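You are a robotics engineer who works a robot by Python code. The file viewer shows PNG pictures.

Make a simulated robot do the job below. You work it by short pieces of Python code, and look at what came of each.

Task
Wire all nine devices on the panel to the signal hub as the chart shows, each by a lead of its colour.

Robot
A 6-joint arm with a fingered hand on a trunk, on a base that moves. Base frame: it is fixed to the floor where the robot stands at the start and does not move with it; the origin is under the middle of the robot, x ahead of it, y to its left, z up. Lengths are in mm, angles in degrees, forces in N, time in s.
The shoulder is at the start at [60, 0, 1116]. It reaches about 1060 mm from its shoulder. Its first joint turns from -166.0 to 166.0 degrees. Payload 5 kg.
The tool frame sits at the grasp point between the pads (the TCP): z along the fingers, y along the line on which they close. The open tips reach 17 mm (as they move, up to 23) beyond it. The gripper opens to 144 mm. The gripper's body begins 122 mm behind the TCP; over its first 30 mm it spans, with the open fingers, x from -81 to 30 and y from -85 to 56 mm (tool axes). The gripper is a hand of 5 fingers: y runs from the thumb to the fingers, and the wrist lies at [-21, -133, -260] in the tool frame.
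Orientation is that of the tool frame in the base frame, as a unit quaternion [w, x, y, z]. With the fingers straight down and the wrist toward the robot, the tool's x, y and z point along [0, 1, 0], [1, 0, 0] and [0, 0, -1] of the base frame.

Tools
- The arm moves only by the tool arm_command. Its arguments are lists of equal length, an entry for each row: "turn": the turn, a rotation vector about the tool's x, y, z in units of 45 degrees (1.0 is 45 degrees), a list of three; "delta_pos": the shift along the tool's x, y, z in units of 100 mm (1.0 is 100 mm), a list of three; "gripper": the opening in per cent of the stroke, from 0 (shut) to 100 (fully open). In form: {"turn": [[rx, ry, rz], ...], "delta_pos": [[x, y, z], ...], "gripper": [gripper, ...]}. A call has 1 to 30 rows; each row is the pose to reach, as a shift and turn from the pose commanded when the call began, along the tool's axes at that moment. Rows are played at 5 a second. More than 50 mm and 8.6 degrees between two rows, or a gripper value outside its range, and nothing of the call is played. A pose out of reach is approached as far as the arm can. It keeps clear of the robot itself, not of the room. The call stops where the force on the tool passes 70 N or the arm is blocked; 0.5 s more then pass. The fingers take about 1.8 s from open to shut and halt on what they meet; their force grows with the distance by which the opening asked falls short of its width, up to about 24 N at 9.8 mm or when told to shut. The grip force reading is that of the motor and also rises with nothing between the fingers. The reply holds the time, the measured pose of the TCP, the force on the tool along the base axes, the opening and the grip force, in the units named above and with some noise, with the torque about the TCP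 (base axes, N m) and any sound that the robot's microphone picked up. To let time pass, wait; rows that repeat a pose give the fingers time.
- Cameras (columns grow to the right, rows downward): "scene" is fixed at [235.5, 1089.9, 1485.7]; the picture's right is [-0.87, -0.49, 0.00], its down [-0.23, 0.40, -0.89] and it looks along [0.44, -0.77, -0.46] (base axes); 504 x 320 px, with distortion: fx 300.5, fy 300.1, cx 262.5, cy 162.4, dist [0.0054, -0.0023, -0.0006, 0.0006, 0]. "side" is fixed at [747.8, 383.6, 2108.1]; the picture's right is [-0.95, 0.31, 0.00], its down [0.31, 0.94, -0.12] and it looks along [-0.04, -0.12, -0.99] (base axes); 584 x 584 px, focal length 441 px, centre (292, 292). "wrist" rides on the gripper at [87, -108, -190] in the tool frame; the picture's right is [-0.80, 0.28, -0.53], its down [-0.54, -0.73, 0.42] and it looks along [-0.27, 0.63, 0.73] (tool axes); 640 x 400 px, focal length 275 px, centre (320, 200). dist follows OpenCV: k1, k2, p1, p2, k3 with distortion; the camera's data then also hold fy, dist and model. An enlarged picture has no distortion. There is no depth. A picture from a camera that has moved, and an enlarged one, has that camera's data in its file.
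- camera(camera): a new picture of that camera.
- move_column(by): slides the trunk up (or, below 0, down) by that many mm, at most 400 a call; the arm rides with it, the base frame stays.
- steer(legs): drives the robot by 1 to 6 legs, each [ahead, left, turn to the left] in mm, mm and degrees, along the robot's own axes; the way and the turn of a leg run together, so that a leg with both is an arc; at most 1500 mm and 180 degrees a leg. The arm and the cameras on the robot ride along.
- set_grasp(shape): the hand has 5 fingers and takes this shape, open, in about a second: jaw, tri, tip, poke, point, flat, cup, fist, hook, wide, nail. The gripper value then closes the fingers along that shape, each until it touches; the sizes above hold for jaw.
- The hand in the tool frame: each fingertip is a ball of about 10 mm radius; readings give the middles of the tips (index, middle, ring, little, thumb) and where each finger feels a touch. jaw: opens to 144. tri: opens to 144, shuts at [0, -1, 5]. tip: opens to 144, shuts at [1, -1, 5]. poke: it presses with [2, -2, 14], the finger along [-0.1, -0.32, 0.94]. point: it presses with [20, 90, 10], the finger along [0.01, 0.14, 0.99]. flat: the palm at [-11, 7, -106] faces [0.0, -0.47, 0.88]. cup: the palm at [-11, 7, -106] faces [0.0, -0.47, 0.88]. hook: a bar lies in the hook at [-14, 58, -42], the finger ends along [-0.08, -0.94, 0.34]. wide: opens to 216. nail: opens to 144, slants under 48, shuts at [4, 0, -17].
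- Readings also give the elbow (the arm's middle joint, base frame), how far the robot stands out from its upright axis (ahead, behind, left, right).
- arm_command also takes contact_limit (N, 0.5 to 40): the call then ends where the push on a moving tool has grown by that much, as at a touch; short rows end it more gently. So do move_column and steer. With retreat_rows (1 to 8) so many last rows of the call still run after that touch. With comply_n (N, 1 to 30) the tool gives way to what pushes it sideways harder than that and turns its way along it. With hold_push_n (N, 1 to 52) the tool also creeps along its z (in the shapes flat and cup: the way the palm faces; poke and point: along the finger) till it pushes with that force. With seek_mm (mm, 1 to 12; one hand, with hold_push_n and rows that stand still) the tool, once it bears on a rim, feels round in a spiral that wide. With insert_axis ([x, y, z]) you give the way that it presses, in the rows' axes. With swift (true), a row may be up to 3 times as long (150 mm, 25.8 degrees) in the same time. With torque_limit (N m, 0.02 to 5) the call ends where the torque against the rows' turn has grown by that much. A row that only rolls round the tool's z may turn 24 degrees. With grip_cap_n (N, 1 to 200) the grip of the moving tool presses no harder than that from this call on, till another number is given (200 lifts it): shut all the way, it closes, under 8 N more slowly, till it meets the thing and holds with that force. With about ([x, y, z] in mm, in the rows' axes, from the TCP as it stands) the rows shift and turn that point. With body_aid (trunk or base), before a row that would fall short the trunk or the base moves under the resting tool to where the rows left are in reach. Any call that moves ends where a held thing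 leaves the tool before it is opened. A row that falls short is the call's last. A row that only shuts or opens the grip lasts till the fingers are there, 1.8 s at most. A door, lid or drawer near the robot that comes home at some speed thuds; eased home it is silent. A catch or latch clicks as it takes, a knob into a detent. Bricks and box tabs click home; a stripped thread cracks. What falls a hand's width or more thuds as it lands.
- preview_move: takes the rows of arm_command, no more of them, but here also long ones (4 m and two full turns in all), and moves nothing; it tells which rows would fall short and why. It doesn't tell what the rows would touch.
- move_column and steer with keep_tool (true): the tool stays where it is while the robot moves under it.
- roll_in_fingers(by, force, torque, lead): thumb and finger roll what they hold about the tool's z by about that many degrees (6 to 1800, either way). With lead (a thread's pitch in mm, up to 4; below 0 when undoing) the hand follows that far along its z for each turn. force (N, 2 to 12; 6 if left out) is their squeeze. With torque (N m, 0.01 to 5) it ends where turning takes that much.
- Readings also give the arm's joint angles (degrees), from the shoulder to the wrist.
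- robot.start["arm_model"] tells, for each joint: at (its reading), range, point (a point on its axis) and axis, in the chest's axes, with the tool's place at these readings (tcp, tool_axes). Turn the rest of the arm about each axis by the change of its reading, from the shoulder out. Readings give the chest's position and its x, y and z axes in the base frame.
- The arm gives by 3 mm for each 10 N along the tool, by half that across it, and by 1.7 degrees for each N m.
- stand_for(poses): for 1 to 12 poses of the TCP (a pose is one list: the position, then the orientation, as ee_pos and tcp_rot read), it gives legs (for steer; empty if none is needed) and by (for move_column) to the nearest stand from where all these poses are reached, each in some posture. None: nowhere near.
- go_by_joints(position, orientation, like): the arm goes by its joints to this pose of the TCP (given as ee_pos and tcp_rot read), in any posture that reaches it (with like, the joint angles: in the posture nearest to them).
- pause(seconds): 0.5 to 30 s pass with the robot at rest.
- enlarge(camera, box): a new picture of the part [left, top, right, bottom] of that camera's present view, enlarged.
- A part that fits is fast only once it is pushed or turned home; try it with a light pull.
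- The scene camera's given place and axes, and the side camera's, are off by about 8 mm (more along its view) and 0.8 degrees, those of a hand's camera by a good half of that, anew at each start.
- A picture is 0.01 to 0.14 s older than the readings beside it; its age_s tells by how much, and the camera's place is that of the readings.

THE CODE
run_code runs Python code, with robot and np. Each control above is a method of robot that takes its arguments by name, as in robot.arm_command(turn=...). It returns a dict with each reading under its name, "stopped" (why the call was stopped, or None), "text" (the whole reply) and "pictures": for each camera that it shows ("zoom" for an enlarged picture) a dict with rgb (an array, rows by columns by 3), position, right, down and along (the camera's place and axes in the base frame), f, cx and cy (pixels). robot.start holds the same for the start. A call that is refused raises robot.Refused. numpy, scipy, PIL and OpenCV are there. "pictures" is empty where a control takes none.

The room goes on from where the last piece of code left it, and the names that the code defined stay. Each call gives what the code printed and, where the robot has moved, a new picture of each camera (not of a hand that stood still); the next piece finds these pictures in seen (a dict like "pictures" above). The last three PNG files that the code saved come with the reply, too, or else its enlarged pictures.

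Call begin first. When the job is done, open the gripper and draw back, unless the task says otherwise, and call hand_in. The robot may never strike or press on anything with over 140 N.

Request:
begin()

```text
The code runs in /workdir/runs/start0.
clock: 0.0
ee_pos: [479.5, -164.8, 1222.3]
tcp_rot: [0.001, 0.707, 0.707, 0.001]
contact_force: [0.0, 0.0, -0.6]
torque: [0.01, 0.03, 0.01]
gripper_width: 143.6
gripper_force: 0.1
shape: jaw
fingertips: [[9.1, 80.9, 4.3], [-15.9, 82.1, 6.3], [-38.7, 83.0, 0.0], [-60.4, 80.3, -25.5], [0.3, -82.4, 2.5]]
joint angles: [33.1, -17.9, 0.0, 110.8, 4.8, 67.0, -58.8]
elbow: [1.4, 36.1, 1466.3]
trunk travel left (down, up): [-525.0, 65.0]
robot x, y, heading: [1.3, -0.1, 0.1]
stands out: [587.0, 319.0, 319.0, 319.0]
chest position: [0.6, -0.0, 1115.3]
chest axes: [[1.0, 0.0, -0.0003], [0.0, 1.0, -0.0001], [0.0003, 0.0001, 1.0]]
at 0 s; pictures: scene, wrist, side
```

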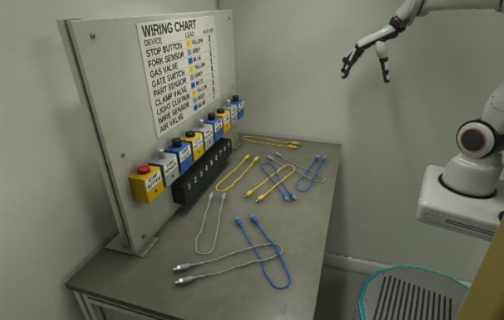

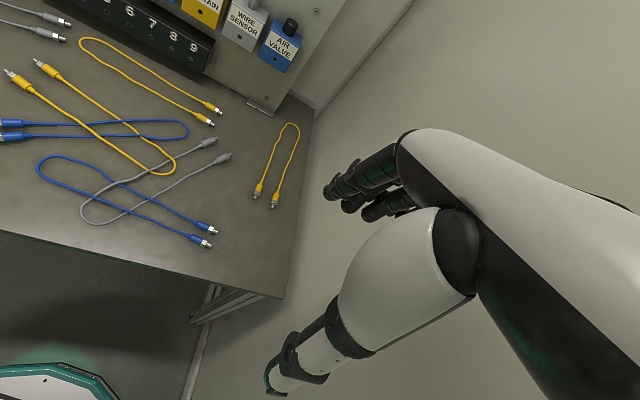

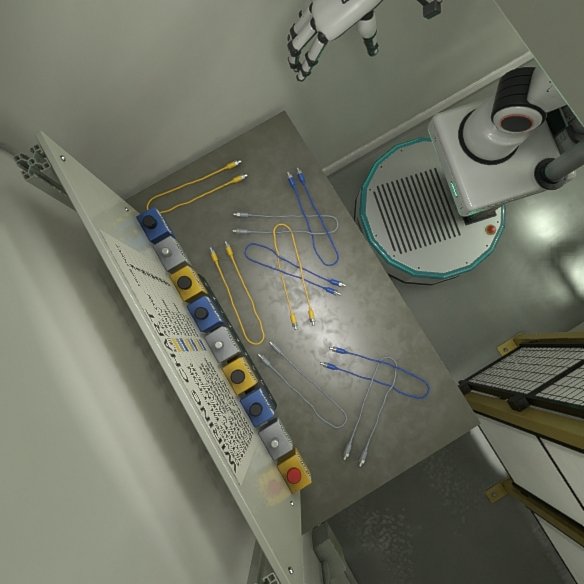

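```python
import json, pprint
print(robot.start.keys())
pprint.pprint(robot.start["arm_model"])
for k,v in robot.start['pictures'].items():
    print(k, {a:b for a,b in v.items() if a!='rgb'})
r=robot.enlarge(camera="scene", box=[130,10,230,140])
r=robot.enlarge(camera="scene", box=[120,85,255,215])
r=robot.enlarge(camera="side", box=[130,140,450,480])
```

```text
dict_keys(['stopped', 'text', 'clock', 'ee_pos', 'tcp_rot', 'contact_force', 'torque', 'gripper_width', 'gripper_force', 'shape', 'fingertips', 'joint angles', 'elbow', 'trunk travel left (down, up)', 'robot x, y, heading', 'stands out', 'chest position', 'chest axes', 'pictures', 'arm_model'])
{'at': [33.11, -17.86, 0.0, 110.76, 4.76, 66.95, -58.84],
 'axis': [[0.0003, 0.0001, -1.0],
          [0.5462, 0.8377, 0.0002],
          [0.0, 0.0, 0.0],
          [0.5462, 0.8377, 0.0002],
          [0.8366, -0.5455, -0.0503],
          [0.8928, 0.448, 0.0468],
          [0.602, 0.0001, -0.7985]],
 'point': [[59.7, -0.1, -171.4],
           [59.7, -0.1, 0.3],
           [32.4, 17.7, 101.3],
           [-0.1, 38.8, 348.9],
           [111.4, -33.9, 381.4],
           [344.8, -186.1, 367.4],
           [386.9, -186.1, 311.5]],
 'range': [[-164.0, 164.0],
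           [-84.0, 118.0],
           [0.0, 0.0],
           [2.0, 147.0],
           [-164.0, 164.0],
           [-164.0, 164.0],
           [-172.0, 172.0]],
 'slides': [False, False, False, False, False, False, False],
 'tcp': [478.2, -164.8, 107.2],
 'tool_axes': [[0.0001, 1.0, 0.0002],
               [1.0, -0.0001, 0.0002],
               [0.0002, 0.0002, -1.0]]}
scene {'position': array([ 235.5, 1089.9, 1485.7]), 'right': array([-0.869 , -0.4948,  0.    ]), 'down': array([-0.2289,  0.402 , -0.8866]), 'along': array([ 0.4387, -0.7705, -0.4626]), 'f': 300.5, 'cx': 262.5, 'cy': 162.4, 'fy': 300.1, 'dist': array([ 0.0054, -0.0023, -0.0006,  0.0006,  0.    ]), 'model': 'radial', 'age_s': 0.095}
wrist {'position': array([ 370.4,  -76.7, 1412.3]), 'right': array([ 0.2833, -0.7964,  0.5343]), 'down': array([-0.7261, -0.5421, -0.423 ]), 'along': array([ 0.6266, -0.2682, -0.7318]), 'f': 274.7, 'cx': 320.0, 'cy': 200.0, 'age_s': 0.027}
side {'position': array([ 747.8,  383.6, 2108.1]), 'right': array([-0.9512,  0.3085,  0.    ]), 'down': array([ 0.3062,  0.9442, -0.1215]), 'along': array([-0.0375, -0.1156, -0.9926]), 'f': 441.3, 'cx': 292.0, 'cy': 292.0, 'age_s': 0.083}
at 0 s; pictures: 002_zoom.png, 003_zoom.png, 004_zoom.png
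```

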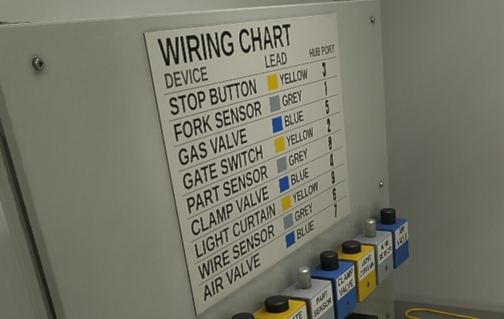

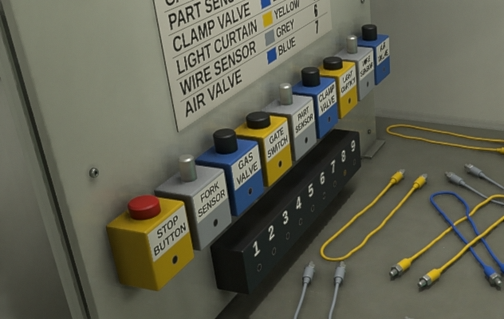

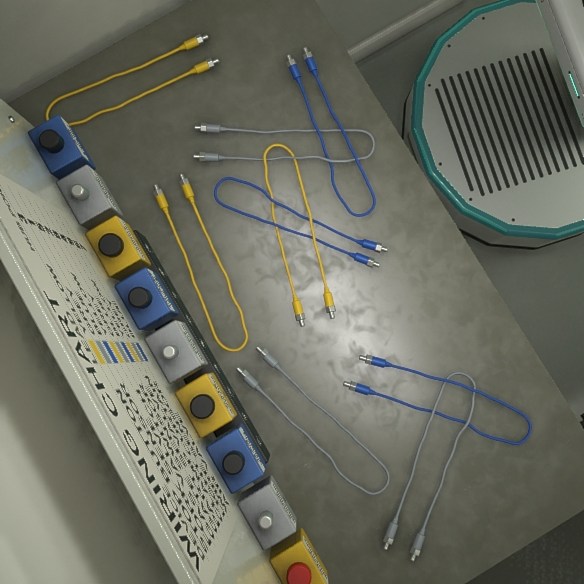

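```python
r=robot.enlarge(camera="scene", box=[175,18,225,113])
r=robot.enlarge(camera="wrist", box=[150,90,300,260])
r=robot.enlarge(camera="wrist", box=[90,0,310,110])
```

```text
at 0 s; pictures: 005_zoom.png, 006_zoom.png, 007_zoom.png
```

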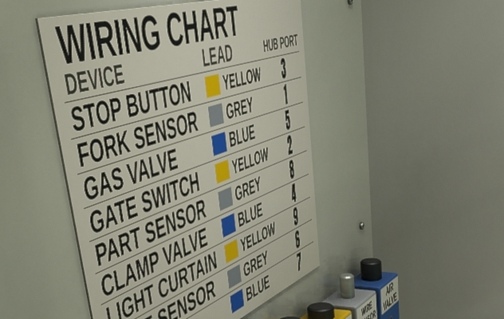

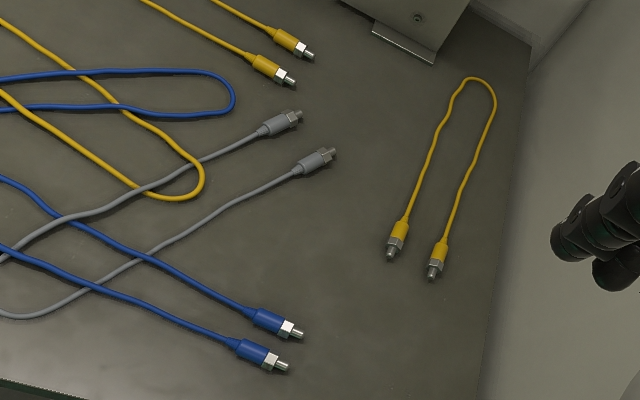

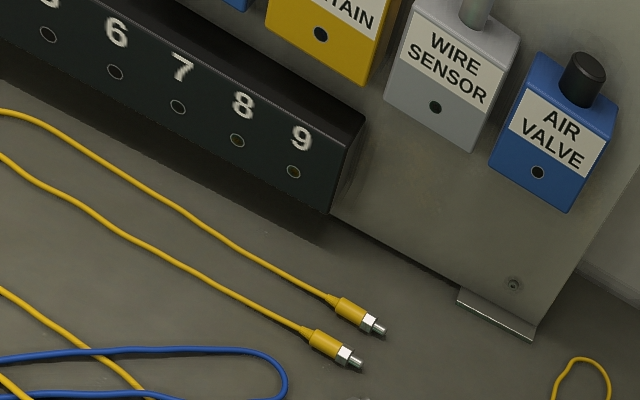

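```python
import numpy as np, cv2
from PIL import Image, ImageDraw
from scipy.spatial.transform import Rotation as Rot
np.set_printoptions(precision=2, suppress=True, linewidth=150)
def ray(c,u,v):
    if 'dist' in c and c.get('dist') is not None:
        K=np.array([[c['f'],0,c['cx']],[0,c.get('fy',c['f']),c['cy']],[0,0,1.]])
        x,y=cv2.undistortPoints(np.array([[[u,v]]],float),K,np.array(c['dist'],float))[0,0]
    else:
        x=(u-c['cx'])/c['f']; y=(v-c['cy'])/c['f']
    d=np.array(c['along'])+x*np.array(c['right'])+y*np.array(c['down'])
    return np.array(c['position'],float), d/np.linalg.norm(d)
def proj(c,p):
    p=np.asarray(p,float)-c['position']
    z=p@c['along']
    return np.stack([c['cx']+c['f']*(p@c['right'])/z, c['cy']+c.get('fy',c['f'])*(p@c['down'])/z],-1)
def tri(obs):
    A=np.zeros((3,3));b=np.zeros(3);rs=[]
    for c,u,v in obs:
        o,d=ray(c,u,v);M=np.eye(3)-np.outer(d,d);A+=M;b+=M@o;rs.append((o,M))
    p=np.linalg.solve(A,b)
    return p,np.array([np.linalg.norm(M@(p-o)) for o,M in rs])
def onplane(c,u,v,p0,n):
    o,d=ray(c,u,v); return o+d*((np.array(p0)-o)@n)/(d@n)
def onz(c,u,v,z): return onplane(c,u,v,[0,0,z],np.array([0,0,1.]))
S0=robot.start['pictures']
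sc,wr,sd=S0['scene'],S0['wrist'],S0['side']
print('table corner',tri([(sc,341,144.5),(wr,283,299),(sd,285,111)]))
print('table corner2',tri([(sc,66,284),(sd,302,535)]))
print('yellow plug',tri([(wr,257,191),(sd,232,164)]))
print('blue plug',tri([(wr,196,239),(sd,300,177)]))
print('air valve knob',tri([(sc,235,96),(wr,291,24),(sd,152,221)]))
print('stop knob',tri([(sc,143,167),(sd,294,475)]))
for k in S0: Image.fromarray(S0[k]['rgb']).save(f'/tmp/s0_{k}.png')
import os; print(os.getcwd(), os.listdir('.'))
```

```text
table corner (array([ 558.79, -275.09,  880.54]), array([9.75, 6.34, 4.12]))
table corner2 (array([883.94, 872.38, 888.22]), array([17.03, 17.03]))
yellow plug (array([ 741.58, -137.25,  902.22]), array([22.86, 22.86]))
blue plug (array([575.14, -70.34, 879.96]), array([1.3, 1.3]))
air valve knob (array([ 971.49,   17.54, 1128.2 ]), array([13.6 ,  8.13,  7.38]))
stop knob (array([ 831.94,  650.49, 1118.68]), array([4.9, 4.9]))
/workdir/runs/start0 ['now.json', '.link', '.new', '.mark', '.shown', 'printed.txt', 'pics']
at 0 s; pictures: s0_scene.png, s0_wrist.png, s0_side.png
```

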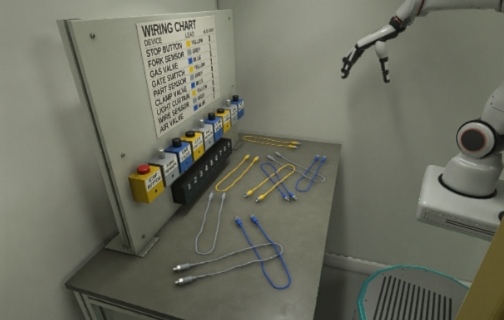

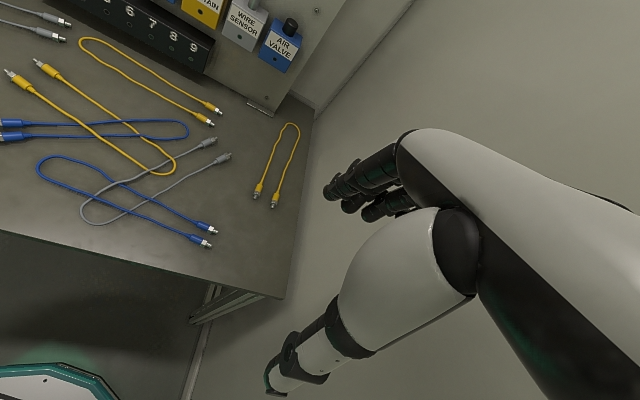

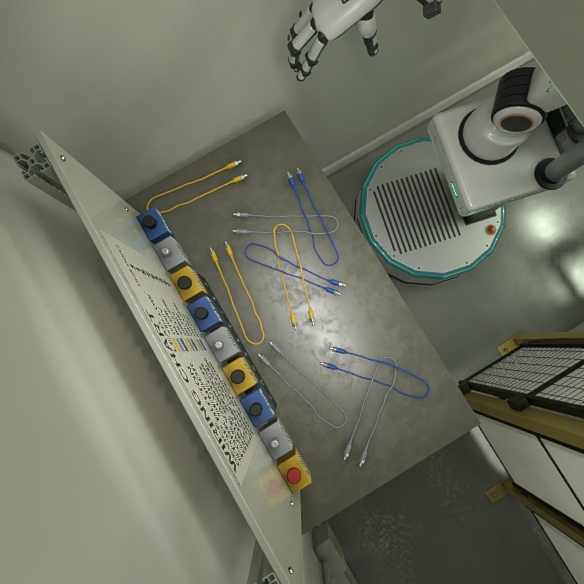

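```python
for n,(u,v) in dict(c1=(285,111),c2=(478,427),c3=(302,535)).items(): print(n,onz(sd,u,v,880))
for n,(u,v) in dict(fence_foot1=(498,493),fence_foot2=(507,346),wall1=(325,175),wall2=(520,55),basec=(430,212)).items(): print(n,onz(sd,u,v,0))
r=robot.enlarge(camera="side", box=[380,280,584,584])
r=robot.enlarge(camera="scene", box=[330,0,504,110])
r=robot.enlarge(camera="side", box=[270,0,450,100])
```

```text
c1 [ 555.01 -277.83  880.  ]
c2 [336.66 745.28 880.  ]
c3 [874.79 860.36 880.  ]
fence_foot1 [  59.7  1305.88    0.  ]
fence_foot2 [-221.96  697.97    0.  ]
wall1 [ 331.15 -369.      0.  ]
wall2 [-828.45 -669.59    0.  ]
basec [-100.29  -29.72    0.  ]
at 0 s; pictures: 008_zoom.png, 009_zoom.png, 010_zoom.png
```

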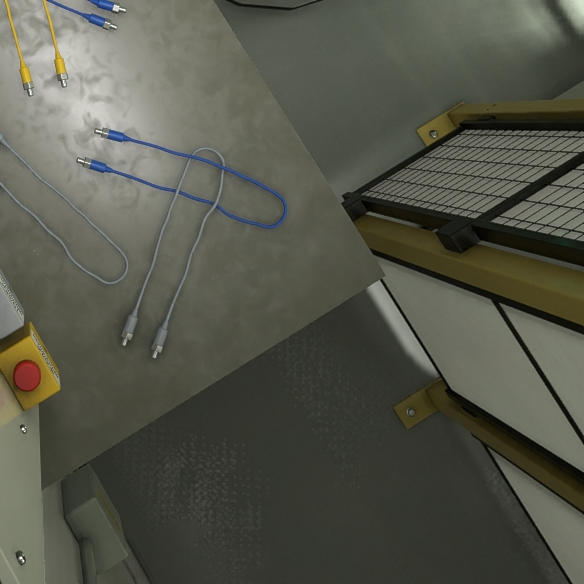

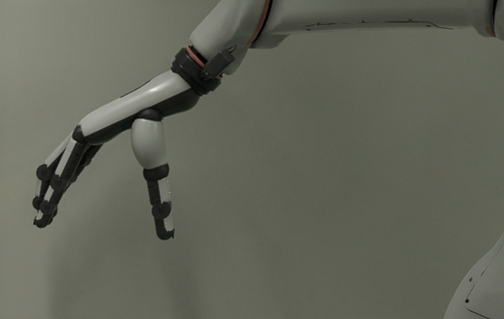

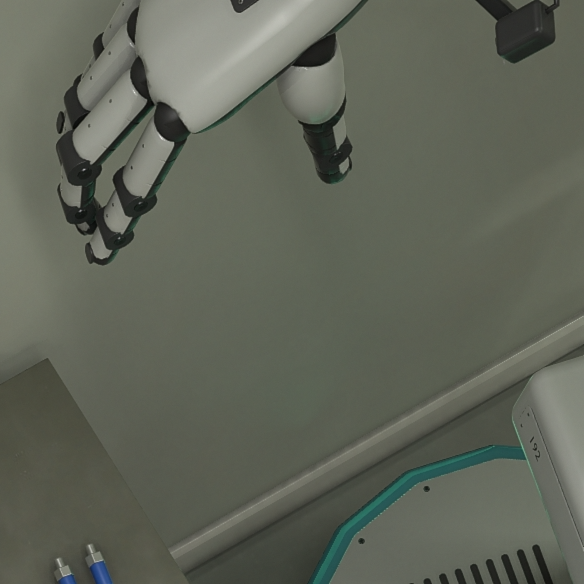

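```python
def show(r,keys=('clock','ee_pos','tcp_rot','contact_force','torque','gripper_width','gripper_force','fingertips','joint angles','stopped')):
    for k in keys: print(k, r.get(k))
def grip(g,n=1,**kw):
    return robot.arm_command(turn=[[0,0,0]]*n,delta_pos=[[0,0,0]]*n,gripper=[g]*n,**kw)
r=robot.set_grasp(shape='tip'); print(r['text'])
for g in (40,20,10):
    r=grip(g,2); print(g,r['gripper_width'],r['fingertips'])
print(r['text'])
z=robot.enlarge(camera="scene", box=[330,0,450,100])
```

```text
clock: 0.9
ee_pos: [479.3, -164.9, 1222.5]
tcp_rot: [0.001, 0.708, 0.707, 0.001]
contact_force: [-0.7, 0.0, 0.2]
torque: [-0.04, -0.05, 0.02]
gripper_width: 140.1
gripper_force: 0.0
shape: tip
fingertips: [[1.1, 75.5, 5.9], [-13.5, -4.3, -60.6], [-36.8, -9.4, -75.3], [-51.6, -12.9, -81.4], [0.3, -82.4, 2.5]]
joint angles: [33.1, -17.9, 0.0, 110.8, 4.7, 66.9, -58.7]
elbow: [1.4, 36.1, 1466.3]
trunk travel left (down, up): [-525.0, 65.0]
robot x, y, heading: [1.3, -0.1, 0.1]
stands out: [568.0, 319.0, 319.0, 319.0]
chest position: [0.5, -0.0, 1115.3]
chest axes: [[1.0, 0.0, -0.0002], [0.0, 1.0, -0.0001], [0.0002, 0.0001, 1.0]]
40 53.6 [[0.1, 37.8, 6.5], [-12.8, -6.3, -67.1], [-35.2, -10.3, -79.5], [-52.8, -12.2, -88.1], [-0.6, -40.2, 4.6]]
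20 28.5 [[-0.6, 23.3, 5.8], [-11.7, -4.7, -67.1], [-35.2, -10.3, -79.5], [-52.8, -12.2, -88.1], [-0.9, -26.1, 4.6]]
10 11.4 [[0.9, 16.7, 6.5], [-11.7, -4.7, -67.1], [-36.1, -9.8, -78.9], [-51.9, -10.9, -87.4], [-0.3, -17.9, 3.6]]
clock: 6.2
ee_pos: [479.5, -164.8, 1222.2]
tcp_rot: [0.001, 0.707, 0.707, 0.001]
contact_force: [-1.0, -0.1, 1.1]
mean force: [-0.12, 0.08, -0.16]
torque: [0.04, -0.02, -0.02]
gripper_width: 11.4
gripper_force: 0.1
shape: tip
fingertips: [[0.9, 16.7, 6.5], [-11.7, -4.7, -67.1], [-36.1, -9.8, -78.9], [-51.9, -10.9, -87.4], [-0.3, -17.9, 3.6]]
joint angles: [33.1, -17.8, 0.0, 110.8, 4.7, 66.9, -58.8]
elbow: [1.4, 36.1, 1466.3]
joints allow a turn about the tool's z of: [150.0, -90.0]
trunk travel left (down, up): [-525.0, 65.0]
robot x, y, heading: [1.3, -0.1, 0.1]
stands out: [539.0, 319.0, 319.0, 319.0]
chest position: [0.6, -0.0, 1115.3]
chest axes: [[1.0, 0.0, -0.0003], [0.0, 1.0, -0.0001], [0.0003, 0.0001, 1.0]]
at 6 s; pictures: scene, wrist, side, 015_zoom.png
```

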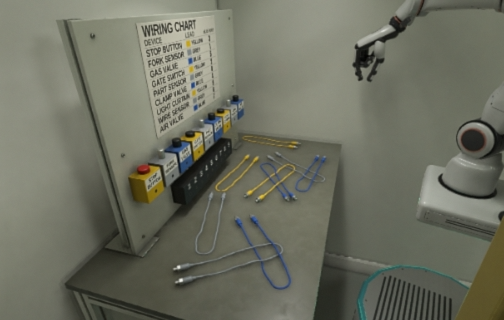

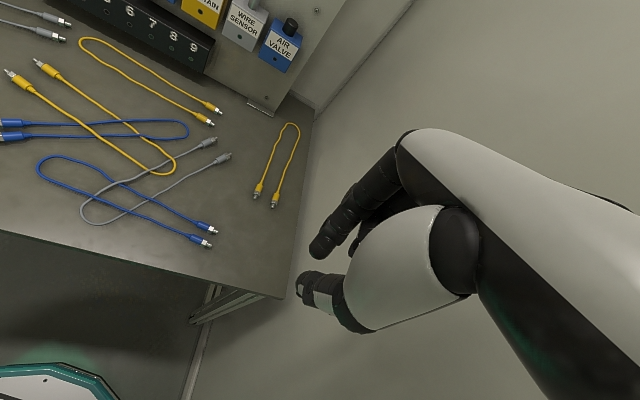

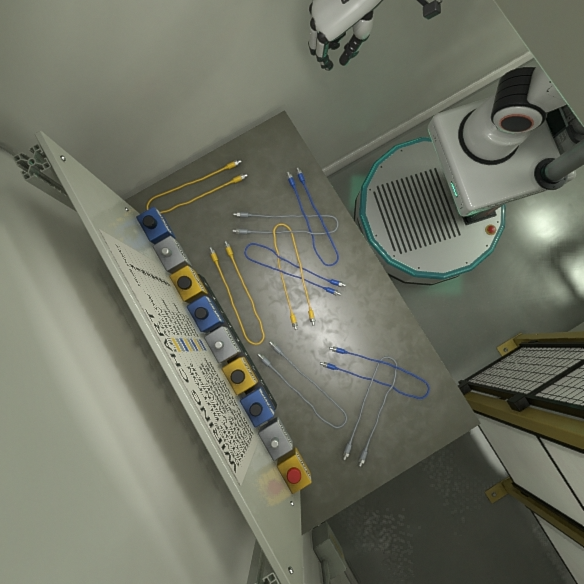

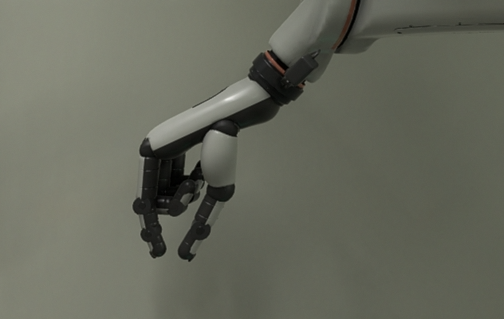

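```python
z=robot.enlarge(camera="scene", box=[340,30,410,90])
z=robot.enlarge(camera="wrist", box=[260,200,400,330])
z=robot.enlarge(camera="side", box=[290,0,390,90])
AM=robot.start['arm_model']
AX=np.array(AM['axis']);PT=np.array(AM['point']);Q0=np.array(AM['at']);RG=np.array(AM['range'])
def q2R(q): return Rot.from_quat([q[1],q[2],q[3],q[0]]).as_matrix()
def R2q(R):
    q=Rot.from_matrix(R).as_quat(); return [float(q[3]),float(q[0]),float(q[1]),float(q[2])]
def fk(q,full=False):
    R=np.eye(3);t=np.zeros(3);pts=[];axs=[]
    for i in range(7):
        pts.append(R@PT[i]+t);axs.append(R@AX[i])
        if i==2: continue
        a=AX[i]/np.linalg.norm(AX[i])
        Ri=Rot.from_rotvec(a*np.radians(q[i]-Q0[i])).as_matrix()
        t=t+R@(PT[i]-Ri@PT[i]);R=R@Ri
    p=R@np.array(AM['tcp'])+t;Rt=R@np.array(AM['tool_axes']).T
    return (p,Rt,np.array(pts),np.array(axs)) if full else (p,Rt)
print(fk(Q0,True))
print(fk([0,0,0,0,0,0,0],True))
```

```text
(array([ 478.2, -164.8,  107.2]), array([[ 0.,  1.,  0.],
       [ 1., -0.,  0.],
       [ 0.,  0., -1.]]), array([[  59.7,   -0.1, -171.4],
       [  59.7,   -0.1,    0.3],
       [  32.4,   17.7,  101.3],
       [  -0.1,   38.8,  348.9],
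       [ 111.4,  -33.9,  381.4],
       [ 344.8, -186.1,  367.4],
       [ 386.9, -186.1,  311.5]]), array([[ 0.  ,  0.  , -1.  ],
       [ 0.55,  0.84,  0.  ],
       [ 0.  ,  0.  ,  0.  ],
       [ 0.55,  0.84,  0.  ],
       [ 0.84, -0.55, -0.05],
       [ 0.89,  0.45,  0.05],
       [ 0.6 ,  0.  , -0.8 ]]))
(array([ 109.29,   21.08, 1052.36]), array([[-0. , -0.8,  0.6],
       [ 1. , -0. ,  0. ],
       [ 0. ,  0.6,  0.8]]), array([[  59.7 ,   -0.1 , -171.4 ],
       [  59.68,   -0.07,    0.3 ],
       [  59.63,   -0.06,  106.43],
       [  98.66,   -0.1 ,  353.98],
       [  59.45,   -0.1 ,  485.27],
       [  59.31,   -0.13,  764.26],
       [  59.29,   -0.17,  834.24]]), array([[ 0.  ,  0.  , -1.  ],
       [-0.  ,  1.  ,  0.  ],
       [ 0.  ,  0.  ,  0.  ],
       [-0.  ,  1.  ,  0.  ],
       [-0.  , -0.  ,  1.  ],
       [-0.  ,  0.87,  0.5 ],
       [-0.  , -0.  ,  1.  ]]))
at 6 s; pictures: 017_zoom.png, 018_zoom.png, 019_zoom.png
```

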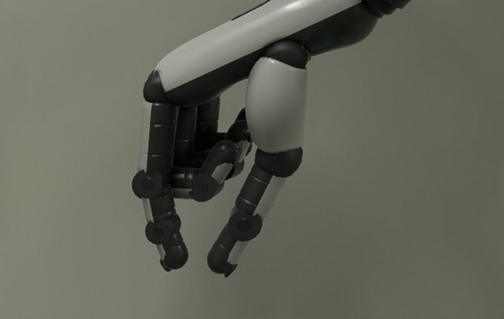

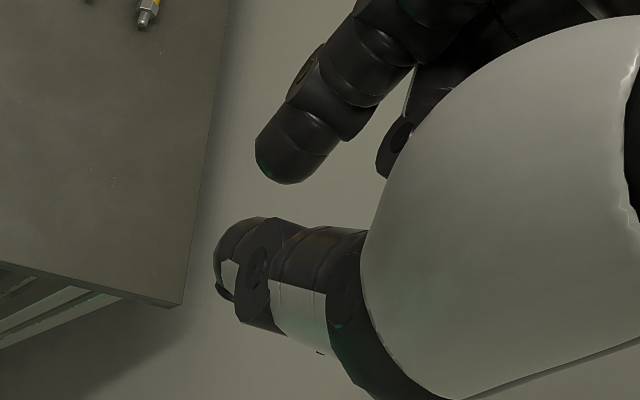

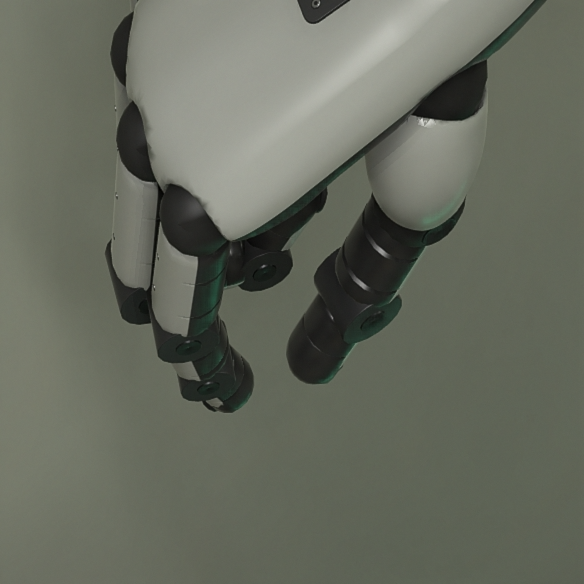

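```python
def rv(a,deg): a=np.asarray(a,float); return Rot.from_rotvec(a/np.linalg.norm(a)*np.radians(deg)).as_matrix()
def Rz(d): return rv([0,0,1],d)
def Ry(d): return rv([0,1,0],d)
def Rx(d): return rv([1,0,0],d)
p00,R00,P0,A0=fk([0]*7,True)
WC=R00.T@(P0[5]-p00); print('wrist in tool',WC)
UA=P0[3]-P0[1]; FA=P0[5]-P0[3]; L1=np.hypot(UA[0],UA[2]);L2=np.hypot(FA[0],FA[2]);a1=np.degrees(np.arctan2(UA[0],UA[2]));a2=np.degrees(np.arctan2(FA[0],FA[2]))
def wrap(a): return (a+180)%360-180
def sub1(w,p,q):
    p=p-w*(w@p);q=q-w*(w@q);return np.degrees(np.arctan2(w@np.cross(p,q),p@q))
def ik(p,R):
    "chest frame; returns list of (q,margin)"
    w=p+R@WC-P0[1]; out=[]
    r=np.hypot(w[0],w[1]); d=np.linalg.norm(w)
    if d>=L1+L2 or d<=abs(L1-L2): return []
    q1=-np.degrees(np.arctan2(w[1],w[0]))
    th=np.degrees(np.arctan2(r,w[2]))
    b=np.degrees(np.arccos((L1*L1+d*d-L2*L2)/(2*L1*d))); e=180-np.degrees(np.arccos((L1*L1+L2*L2-d*d)/(2*L1*L2)))
    q2=th-b-a1; q4=e+a1-a2
    Rw=(Rz(-q1)@Ry(q2+q4)).T@R@R00.T
    z=np.array([0,0,1.]);k=A0[5]/np.linalg.norm(A0[5]);t=Rw@z
    c=(t[2]-k[2]**2)/(1-k[2]**2)
    if abs(c)>1: return []
    for s in (1,-1):
        q6=s*np.degrees(np.arccos(c)); q5=sub1(z,rv(k,q6)@z,t)
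        M=(Rz(q5)@rv(k,q6)).T@Rw; q7=np.degrees(np.arctan2(M[1,0],M[0,0]))
        q=np.array([q1,q2,0,q4,q5,q6,q7]); m=np.minimum(q-RG[:,0],RG[:,1]-q); m[2]=999
        out.append((q,m.min()))
    return out
print(ik(*fk(Q0)))
ANG=12.2
TF=Rz(ANG)   # table frame -> base
def toB(p): return TF@np.asarray(p,float)
def toT(p): return TF.T@np.asarray(p,float)
zc=dict(sd); s=584/340; zc.update(f=sd['f']*s,cx=(292-120)*s,cy=(292-140)*s)
pl={'Y1a':((207,37),(185,46)),'Y1b':((218,61),(196,69)),'B1a':((291,55),(296,78)),'B1b':((307,48),(313,70)),'G1a':((194,128),(218,129)),'G1b':((194,156),(218,157)),
'Y2a':((156,185),(163,208)),'Y2b':((183,175),(189,197)),'B2a':((387,249),(364,244)),'B2b':((379,265),(357,257)),'Y3a':((301,326),(297,302)),'Y3b':((333,318),(329,295)),
'G2a':((258,347),(272,366)),'G2b':((238,368),(253,386)),'B3a':((360,357),(384,363)),'B3b':((343,383),(367,390)),'G3a':((386,549),(393,526)),'G3b':((413,561),(421,537))}
for k,(a,b) in pl.items():
    A=toT(onz(zc,*a,888));B=toT(onz(zc,*b,888)); d=A-B
    print(k,((A+B)/2).round(),round(np.degrees(np.arctan2(d[1],d[0]))),round(np.linalg.norm(d)))
```

```text
wrist in tool [ -21.23 -133.36 -260.22]
[(array([ 33.12, -17.85,   0.  , 110.76,   4.75,  66.96, -58.85]), np.float64(36.23774356360586)), (array([  33.12,  -17.85,    0.  ,  110.76, -138.64,  -66.96,  157.76]), np.float64(14.237905134269823))]
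Y1a [ 694. -318.  888.] 173 40
Y1b [ 699. -273.  888.] 171 39
B1a [ 575. -198.  888.] -108 41
B1b [ 544. -195.  888.] -106 40
G1a [ 754. -178.  888.] -33 40
G1b [ 777. -137.  888.] -33 40
Y2a [ 876. -116.  888.] -102 40
Y2b [ 830. -110.  888.] -104 38
B2a [612. 133. 888.] 137 38
B2b [635. 147. 888.] 130 38
Y3a [775. 165. 888.] 69 39
Y3b [724. 180. 888.] 69 38
G2a [856. 196. 888.] -83 38
G2b [899. 209. 888.] -80 37
B3a [711. 287. 888.] -44 39
B3b [756. 309. 888.] -46 40
G3a [828. 535. 888.] 42 36
G3b [800. 571. 888.] 40 38
at 6 s; pictures: none, as the robot has not moved
```

```python
r=robot.steer(legs=[[0,0,12.2],[110,170,0]])
print(r['text'])
```

```text
clock: 8.9
ee_pos: [572.7, 130.3, 1223.1]
tcp_rot: [0.0, 0.627, 0.779, 0.0]
contact_force: [0.9, 0.6, -0.2]
torque: [-0.04, 0.01, -0.02]
gripper_width: 11.7
gripper_force: 0.0
shape: tip
fingertips: [[0.9, 16.7, 6.5], [-11.7, -4.7, -67.1], [-36.1, -9.8, -78.9], [-52.2, -12.1, -89.0], [-0.3, -17.9, 3.6]]
joint angles: [33.1, -17.9, 0.0, 110.8, 4.7, 66.9, -58.8]
elbow: [63.1, 223.4, 1464.5]
trunk travel left (down, up): [-525.0, 65.0]
robot x, y, heading: [69.6, 186.9, 12.3]
stands out: [539.0, 319.0, 319.0, 319.0]
chest position: [69.7, 188.4, 1115.8]
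chest axes: [[0.9765, 0.2154, -0.0003], [-0.2154, 0.9765, -0.0001], [0.0002, 0.0002, 1.0]]
at 9 s; pictures: scene, wrist, side
```

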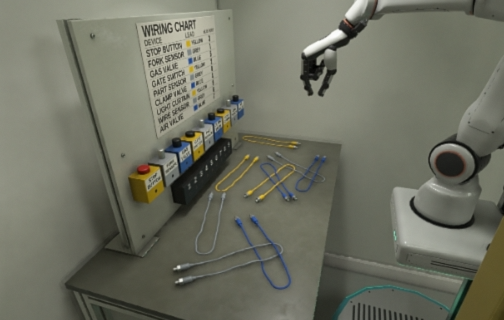

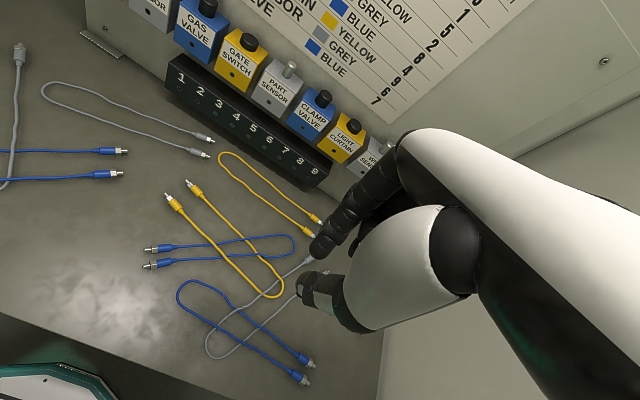

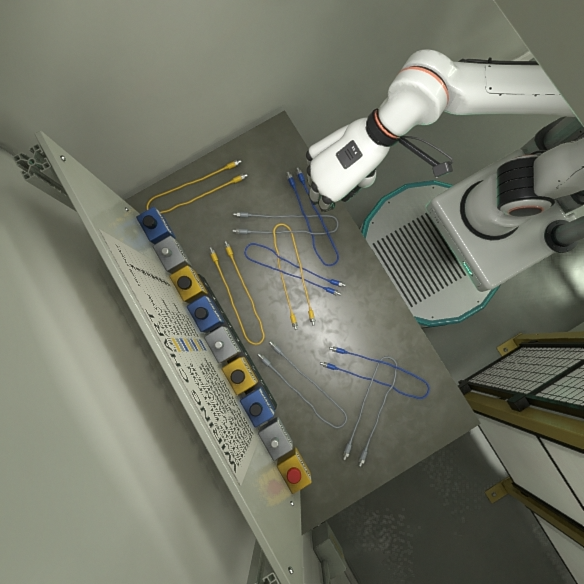

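```python
LAST=r
def upd(r):
    global LAST
    if 'ee_pos' in r and r['ee_pos'] is not None: LAST=r
    return r
def pose(r=None):
    r=r or LAST
    return toT(r['ee_pos']), TF.T@q2R(r['tcp_rot'])
def chest(r=None):
    r=r or LAST
    return toT(r['chest position']), TF.T@np.array(r['chest axes']).T
def ori(yaw,tilt,roll=0):
    t=np.radians(tilt)
    return Rz(yaw)@Rx(roll)@np.array([[np.cos(t),0,np.sin(t)],[0,-1,0],[np.sin(t),0,-np.cos(t)]]).T
def ikT(p,R,ch=None):
    c,C=ch or chest()
    return ik(C.T@(np.asarray(p,float)-c),C.T@R)
def fkT(q,ch=None):
    c,C=ch or chest(); p,R,P,A=fk(q,True)
    return c+C@p, C@R, P@C.T+c
def pik(p,R,ch=None):
    return [(q[[0,1,3,4,5,6]].round().astype(int).tolist(),round(m)) for q,m in ikT(p,R,ch)]
print(pose(),chest())
for y in (-185,0,140,300,463):
    for z in (970,1050):
        print(y,z,pik([880,y,z],ori(0,38)))
for yaw in range(-180,180,30):
    print(yaw,pik([720,150,885],ori(yaw,38)))
```

```text
(array([ 587.3 ,    6.33, 1223.1 ]), array([[-0.,  1.,  0.],
       [ 1.,  0.,  0.],
       [ 0.,  0., -1.]])) (array([ 107.94,  169.42, 1115.8 ]), array([[ 1., -0.,  0.],
       [ 0.,  1.,  0.],
       [-0., -0.,  1.]]))
-185 970 [([23, 35, 94, -86, 25, 143], 29), ([23, 35, 94, 107, -25, -24], 53)]
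-185 1050 [([23, 28, 91, -67, 29, 121], 51), ([23, 28, 91, 127, -29, -44], 37)]
0 970 [([4, 29, 103, -89, 41, 152], 20), ([4, 29, 103, 112, -41, -7], 44)]
0 1050 [([4, 22, 100, -78, 44, 136], 36), ([4, 22, 100, 125, -44, -21], 39)]
140 970 [([-11, 30, 101, -86, 54, 152], 20), ([-11, 30, 101, 123, -54, 0], 41)]
140 1050 [([-11, 23, 98, -79, 58, 139], 33), ([-11, 23, 98, 132, -58, -10], 32)]
300 970 [([-26, 37, 90, -81, 69, 147], 25), ([-26, 37, 90, 137, -69, 6], 27)]
300 1050 [([-26, 31, 87, -79, 75, 137], 35), ([-26, 31, 87, 143, -75, -1], 21)]
463 970 [([-38, 51, 65, -80, 87, 138], 34), ([-38, 51, 65, 151, -87, 8], 13)]
463 1050 [([-38, 46, 62, -81, 93, 128], 44), ([-38, 46, 62, 155, -93, 4], 9)]
-180 [([12, 72, 39, -24, 142, -144], 22), ([12, 72, 39, -94, -142, 146], 22)]
-150 []
-120 []
-90 [([-13, 62, 59, -72, 135, 158], 14), ([-13, 62, 59, -150, -135, 79], 14)]
-60 [([-19, 47, 86, -70, 104, 165], 7), ([-19, 47, 86, 176, -104, 51], -12)]
-30 [([-21, 34, 110, -78, 77, 172], 0), ([-21, 34, 110, 145, -77, 36], 19)]
0 [([-17, 23, 131, -103, 54, -177], -5), ([-17, 23, 131, 105, -54, 32], 16)]
30 [([-1, 17, 141, -155, 36, -153], 6), ([-1, 17, 141, 43, -36, 46], 6)]
60 [([17, 20, 135, 128, 35, -116], 12), ([17, 20, 135, -33, -35, 83], 12)]
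90 [([25, 30, 118, 72, 52, -98], 29), ([25, 30, 118, -81, -52, 109], 29)]
120 [([25, 43, 94, 37, 77, -100], 53), ([25, 43, 94, -100, -77, 123], 49)]
150 [([20, 57, 68, 10, 105, -114], 58), ([20, 57, 68, -104, -105, 132], 40)]
at 9 s; pictures: none, as the robot has not moved
```

```python
ZT=880.
HS=np.array([[2,35,-18,12],[5,45,-48,13],[8,45,-105,16],[3,-40,-25,14],[8,-55,-65,18],[10,-45,-110,24],[-15,45,-55,13],[-13,12,-45,12],[-38,42,-62,13],[-36,8,-55,12],[-62,35,-70,13],[-58,5,-65,12],
 [-5,20,-125,35],[-45,20,-125,35],[-20,-30,-155,48],[-21,-70,-178,45],[-21,-100,-218,55],[-21,-133,-260,68],[87,-108,-190,32]],float)
BOX={'table':([485,-390,0],[1060,660,ZT]),'panel':([985,-290,ZT],[1060,570,1560]),'dev':([918,-222,1020],[990,500,1130]),'hub':([905,-65,935],[990,345,1015]),'wall':([-900,-600,0],[1500,-425,2500]),'fence':([-700,690,0],[330,1000,2200])}
def boxd(P,b):
    lo,hi=np.array(b[0]),np.array(b[1]); d=np.maximum(np.maximum(lo-P,P-hi),0); return np.linalg.norm(d,axis=-1)
def clear(p,R,q=None,ch=None):
    P=HS[:,:3]@R.T+p; rr=HS[:,3]
    if q is not None:
        _,_,J=fkT(q,ch); ex=np.array([J[3]+(J[5]-J[3])*s for s in (0,.25,.5,.75)]+[J[1]+(J[3]-J[1])*s for s in (.33,.66)])
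        P=np.vstack([P,ex]); rr=np.r_[rr,[75,65,60,60,75,75]]
    best=(1e9,)
    for k,b in BOX.items():
        d=boxd(P,b)-rr; i=d.argmin()
        if d[i]<best[0]: best=(round(float(d[i]),1),k,int(i))
    return best
def interp(p0,R0,wps,step=35,astep=7):
    out=[]
    for p1,R1 in wps:
        p1=np.asarray(p1,float); w=Rot.from_matrix(R1@R0.T).as_rotvec()
        n=int(max(1,np.ceil(np.linalg.norm(p1-p0)/step),np.ceil(np.degrees(np.linalg.norm(w))/astep)))
        for i in range(1,n+1): out.append((p0+(p1-p0)*i/n,Rot.from_rotvec(w*i/n).as_matrix()@R0))
        p0,R0=p1,R1
    return out
def check(path,q=None,ch=None):
    q=np.array(LAST['joint angles'] if q is None else q,float); mm=999; cl=(1e9,); jump=0
    for p,R in path:
        s=ikT(p,R,ch)
        if not s: return dict(ok=False,why=('noik',p.round()))
        qq,m=min(s,key=lambda t:np.abs(wrap(t[0]-q)).sum())
        jump=max(jump,np.abs(qq-q).max()); q=qq; mm=min(mm,m); c=clear(p,R,q,ch)
        if c[0]<cl[0]: cl=c
    return dict(ok=bool(mm>1 and jump<60),margin=round(mm),jump=round(jump),clear=cl,q=q.round())
GR=[10]
def rows(path,p0,R0):
    return dict(turn=[(np.degrees(Rot.from_matrix(R0.T@R).as_rotvec())/45).tolist() for p,R in path],delta_pos=[(R0.T@(p-p0)/100).tolist() for p,R in path])
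def move(wps,g=None,step=35,astep=7,minclear=3,hold=0,force=False,**kw):
    if g is not None: GR[0]=g
    p0,R0=pose(); path=interp(p0,R0,wps,step,astep); c=check(path)
    if not force and (not c['ok'] or c['clear'][0]<minclear): raise RuntimeError(str(c))
    path+= [path[-1]]*hold
    while path:
        p0,R0=pose(); n=min(len(path),20 if len(path)>30 else 30)
        while n>1 and max(np.linalg.norm(Rot.from_matrix(R0.T@R).as_rotvec()) for p,R in path[:n])>2.8: n-=1
        part,path=path[:n],path[n:]
        r=upd(robot.arm_command(**rows(part,p0,R0),gripper=[GR[0]]*len(part),**kw))
        if r['stopped']: print('STOPPED',r['stopped']); break
    return r
def st(r=None):
    r=r or LAST; p,R=pose(r)
    print('t',r['clock'],'p',p.round(1),'F',toT(r['contact_force']).round(1),'w',r['gripper_width'],'gf',r['gripper_force'],'q',np.round(r['joint angles']).astype(int).tolist())
def camT(c):
    d=dict(c)
    for k in ('position','right','down','along'): d[k]=toT(c[k])
    return d
r=move([([720,100,1120],ori(0,38))])
st(); print(r['text'])
z=robot.enlarge(camera='wrist',box=[160,0,480,200]); print(z.keys(), {k:v for k,v in z['pictures']['zoom'].items() if k!='rgb'})
```

```text
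t 12.8 p [ 720.5   98.8 1119.8] F [ 0.7 -0.1  0.5] w 11.7 gf 0.0 q [-9, -6, 0, 125, -77, 59, 134]
clock: 12.8
ee_pos: [683.4, 248.8, 1119.8]
tcp_rot: [-0.036, 0.94, 0.101, 0.323]
contact_force: [0.7, 0.1, 0.5]
torque: [0.04, -0.01, 0.0]
gripper_width: 11.7
gripper_force: 0.0
shape: tip
fingertips: [[0.9, 16.7, 6.5], [-11.7, -4.7, -67.1], [-36.1, -9.8, -78.9], [-52.2, -12.1, -89.0], [-0.3, -17.9, 3.6]]
joint angles: [-9.2, -6.4, 0.0, 124.7, -76.9, 58.7, 133.7]
elbow: [129.3, 200.9, 1472.3]
joints allow a turn about the tool's z of: [150.0, -60.0]
trunk travel left (down, up): [-525.0, 65.0]
robot x, y, heading: [69.6, 187.0, 12.3]
stands out: [632.0, 319.0, 319.0, 319.0]
chest position: [70.0, 188.8, 1115.8]
chest axes: [[0.9765, 0.2154, -0.0005], [-0.2154, 0.9765, -0.0004], [0.0004, 0.0005, 1.0]]
dict_keys(['stopped', 'text', '2.00 times; it has an f, cx and cy of its own', 'pictures']) {'position': array([ 613.1,  343.3, 1322.1]), 'right': array([-0.87, -0.48, -0.07]), 'down': array([-0.32,  0.67, -0.67]), 'along': array([ 0.37, -0.56, -0.74]), 'f': 549.4, 'cx': 320.0, 'cy': 400.0, 'age_s': 0.035}
at 13 s; pictures: scene, wrist, side, 023_zoom.png
```

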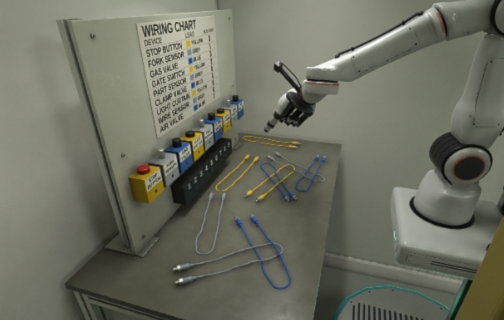

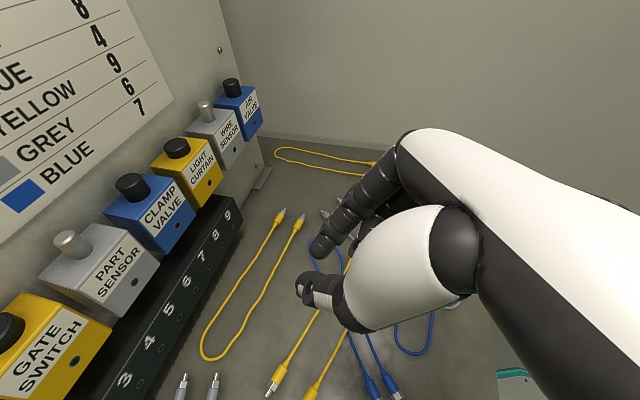

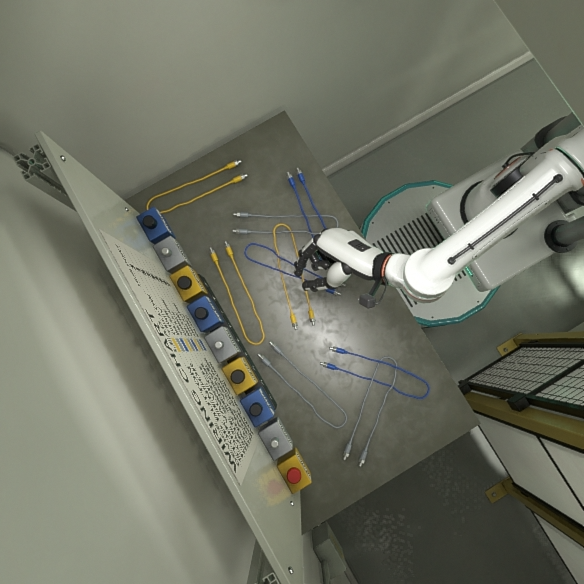

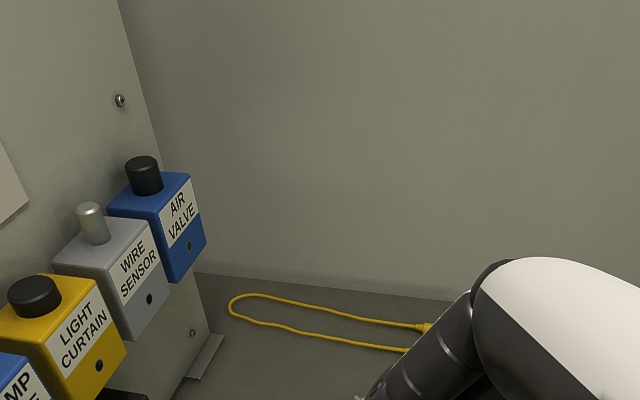

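```python
c1=camT(seen['wrist']); c0=camT(wr); s=640/220
for n,a,b in [('d9',(538,172),(254.5,122.5)),('d8',(435,107),(234.5,149.5)),('d7',(321,34),(209.5,183)),('h9',(294,171),(231,223))]:
    print(n,tri([(c0,a[0]/s,a[1]/s),(c1,*b)]))
print(z['pictures']['zoom'].keys())
r=move([([770,200,1060],ori(70,20))]); st()
```

```text
d9 (array([ 817.57,  -59.27, 1088.92]), array([56.23, 56.23]))
d8 (array([ 818.31,   -3.08, 1089.81]), array([54.02, 54.02]))
d7 (array([ 819.67,   53.05, 1090.51]), array([51.65, 51.65]))
h9 (array([ 809.77,   53.38, 1013.39]), array([62.82, 62.82]))
dict_keys(['position', 'right', 'down', 'along', 'f', 'cx', 'cy', 'age_s', 'rgb'])
t 15.6 p [ 768.9  201.7 1059.5] F [ 0.   0.2 -0.3] w 11.7 gf 0.1 q [3, 4, 0, 116, 8, 23, 7]
at 16 s; pictures: scene, wrist, side
```

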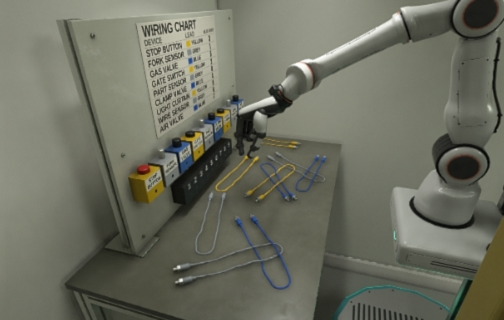

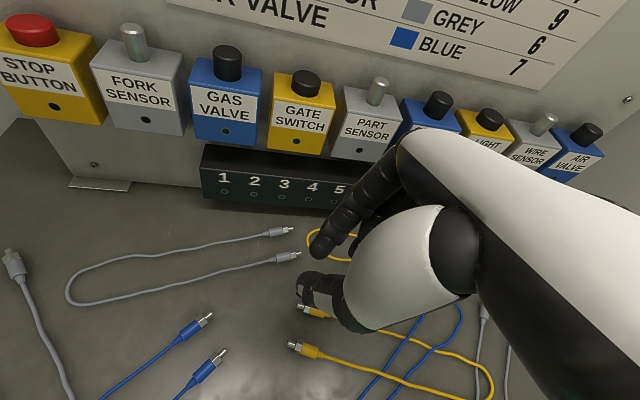

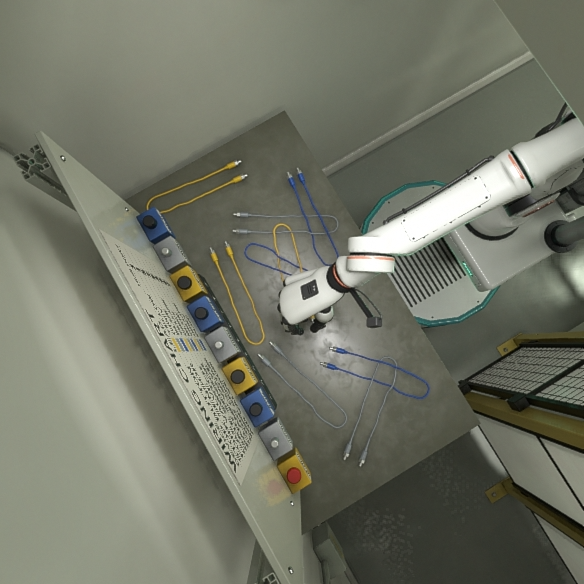

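```python
import time
c2=camT(seen['wrist'])
for n,a,b in [('d9',(538,172),(254.5,122.5)),('d8',(435,107),(234.5,149.5)),('d7',(321,34),(209.5,183)),('h9',(294,171),(231,223))]:
    print(n,tri([(c0,90+a[0]/s,a[1]/s),(c1,*b)]))
print('d5',tri([(c1,135,281.5),(c2,358,150)]))
print('d4',tri([(c1,75,360.5),(c2,296,141)]))
print('h3',tri([(c1,141,384),(c2,282,197)]))
print('h4',tri([(c1,161,348),(c2,309,200)]))
t0=time.time()
z=robot.enlarge(camera='wrist',box=[180,110,360,222])
print(time.time()-t0)
```

```text
d9 (array([ 940.93, -193.02, 1039.75]), array([0.61, 0.61]))
d8 (array([ 939.02, -109.64, 1039.86]), array([0.27, 0.27]))
d7 (array([ 937.72,  -27.04, 1040.  ]), array([0.33, 0.33]))
h9 (array([940.41, -31.87, 926.61]), array([3.57, 3.57]))
d5 (array([ 929.52,  137.6 , 1043.91]), array([1.26, 1.26]))
d4 (array([ 924.42,  218.63, 1048.06]), array([1.46, 1.46]))
h3 (array([920.71, 220.83, 939.68]), array([1.47, 1.47]))
h4 (array([921.76, 180.02, 939.58]), array([2.63, 2.63]))
0.7291784286499023
at 16 s; pictures: 027_zoom.png
```

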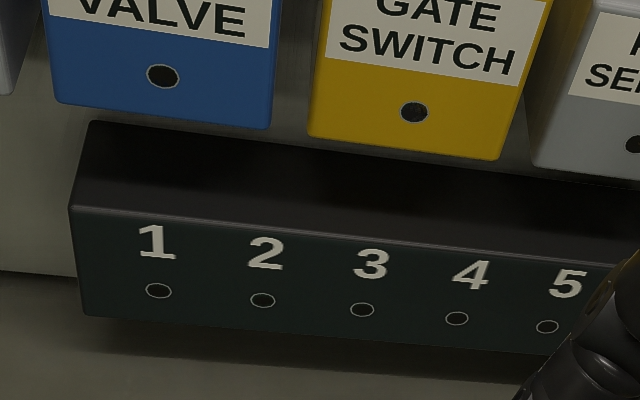

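```python
BOX['hub']=([915,-65,900],[990,345,975]); BOX['dev']=([920,-230,1015],[990,505,1130])
PORT={}
for i in range(1,10):
    PORT['d%d'%i]=np.array([930.,465-82*(i-1),1042]); PORT['h%d'%i]=np.array([928.,305-42*(i-1),935])
def zoom(box,cam='wrist'):
    return camT(robot.enlarge(camera=cam,box=[float(b) for b in box])['pictures']['zoom'])
def snap(k=3,skip=((2,2),)):
    "stitched enlarged wrist picture"
    W,H=640*k,400*k; im=np.zeros((H,W,3),np.uint8); cs=[]
    for j in range(k):
        for i in range(k):
            if (i,j) in skip and k==3: continue
            c=zoom([640*i/k,400*j/k,640*(i+1)/k,400*(j+1)/k]); cs.append(c)
            F=274.7*k; s=F/c['f']
            M=np.array([[s,0,W/2-s*c['cx']+(s-1)/2],[0,s,H/2-s*c['cy']+(s-1)/2]])
            w=cv2.warpAffine(c['rgb'],M,(W,H),flags=cv2.INTER_LINEAR,borderMode=cv2.BORDER_REPLICATE)
            im[400*j:400*(j+1),640*i:640*(i+1)]=w[400*j:400*(j+1),640*i:640*(i+1)]
    d={kk:np.mean([c[kk] for c in cs],0) for kk in ('position','right','down','along')}
    d.update(f=F,cx=W/2-.5,cy=H/2-.5,rgb=im,spread=np.std([c['position'] for c in cs],0))
    return d
def rect(c,p0,e1,e2,w,h,res):
    a=(np.arange(int(w/res)+1)*res-w/2); b=(np.arange(int(h/res)+1)*res-h/2)
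    P=np.asarray(p0,float)+a[None,:,None]*np.asarray(e1,float)+b[:,None,None]*np.asarray(e2,float)
    uv=proj(c,P).astype(np.float32)
    uv[((P-c['position'])@c['along'])<1]=-100
    return cv2.remap(c['rgb'],uv[...,0],uv[...,1],cv2.INTER_LINEAR)
def save(n,im): Image.fromarray(im).save(f'/tmp/{n}.png')
V=[]
v=snap(); V.append(v); print(v['spread'])
save('a',rect(v,[930,140,1000],[0,-1,0],[0,0,-1],800,240,0.6))
save('b',v['rgb'])
```

```text
[0. 0. 0.]
at 16 s; pictures: a.png, b.png
```

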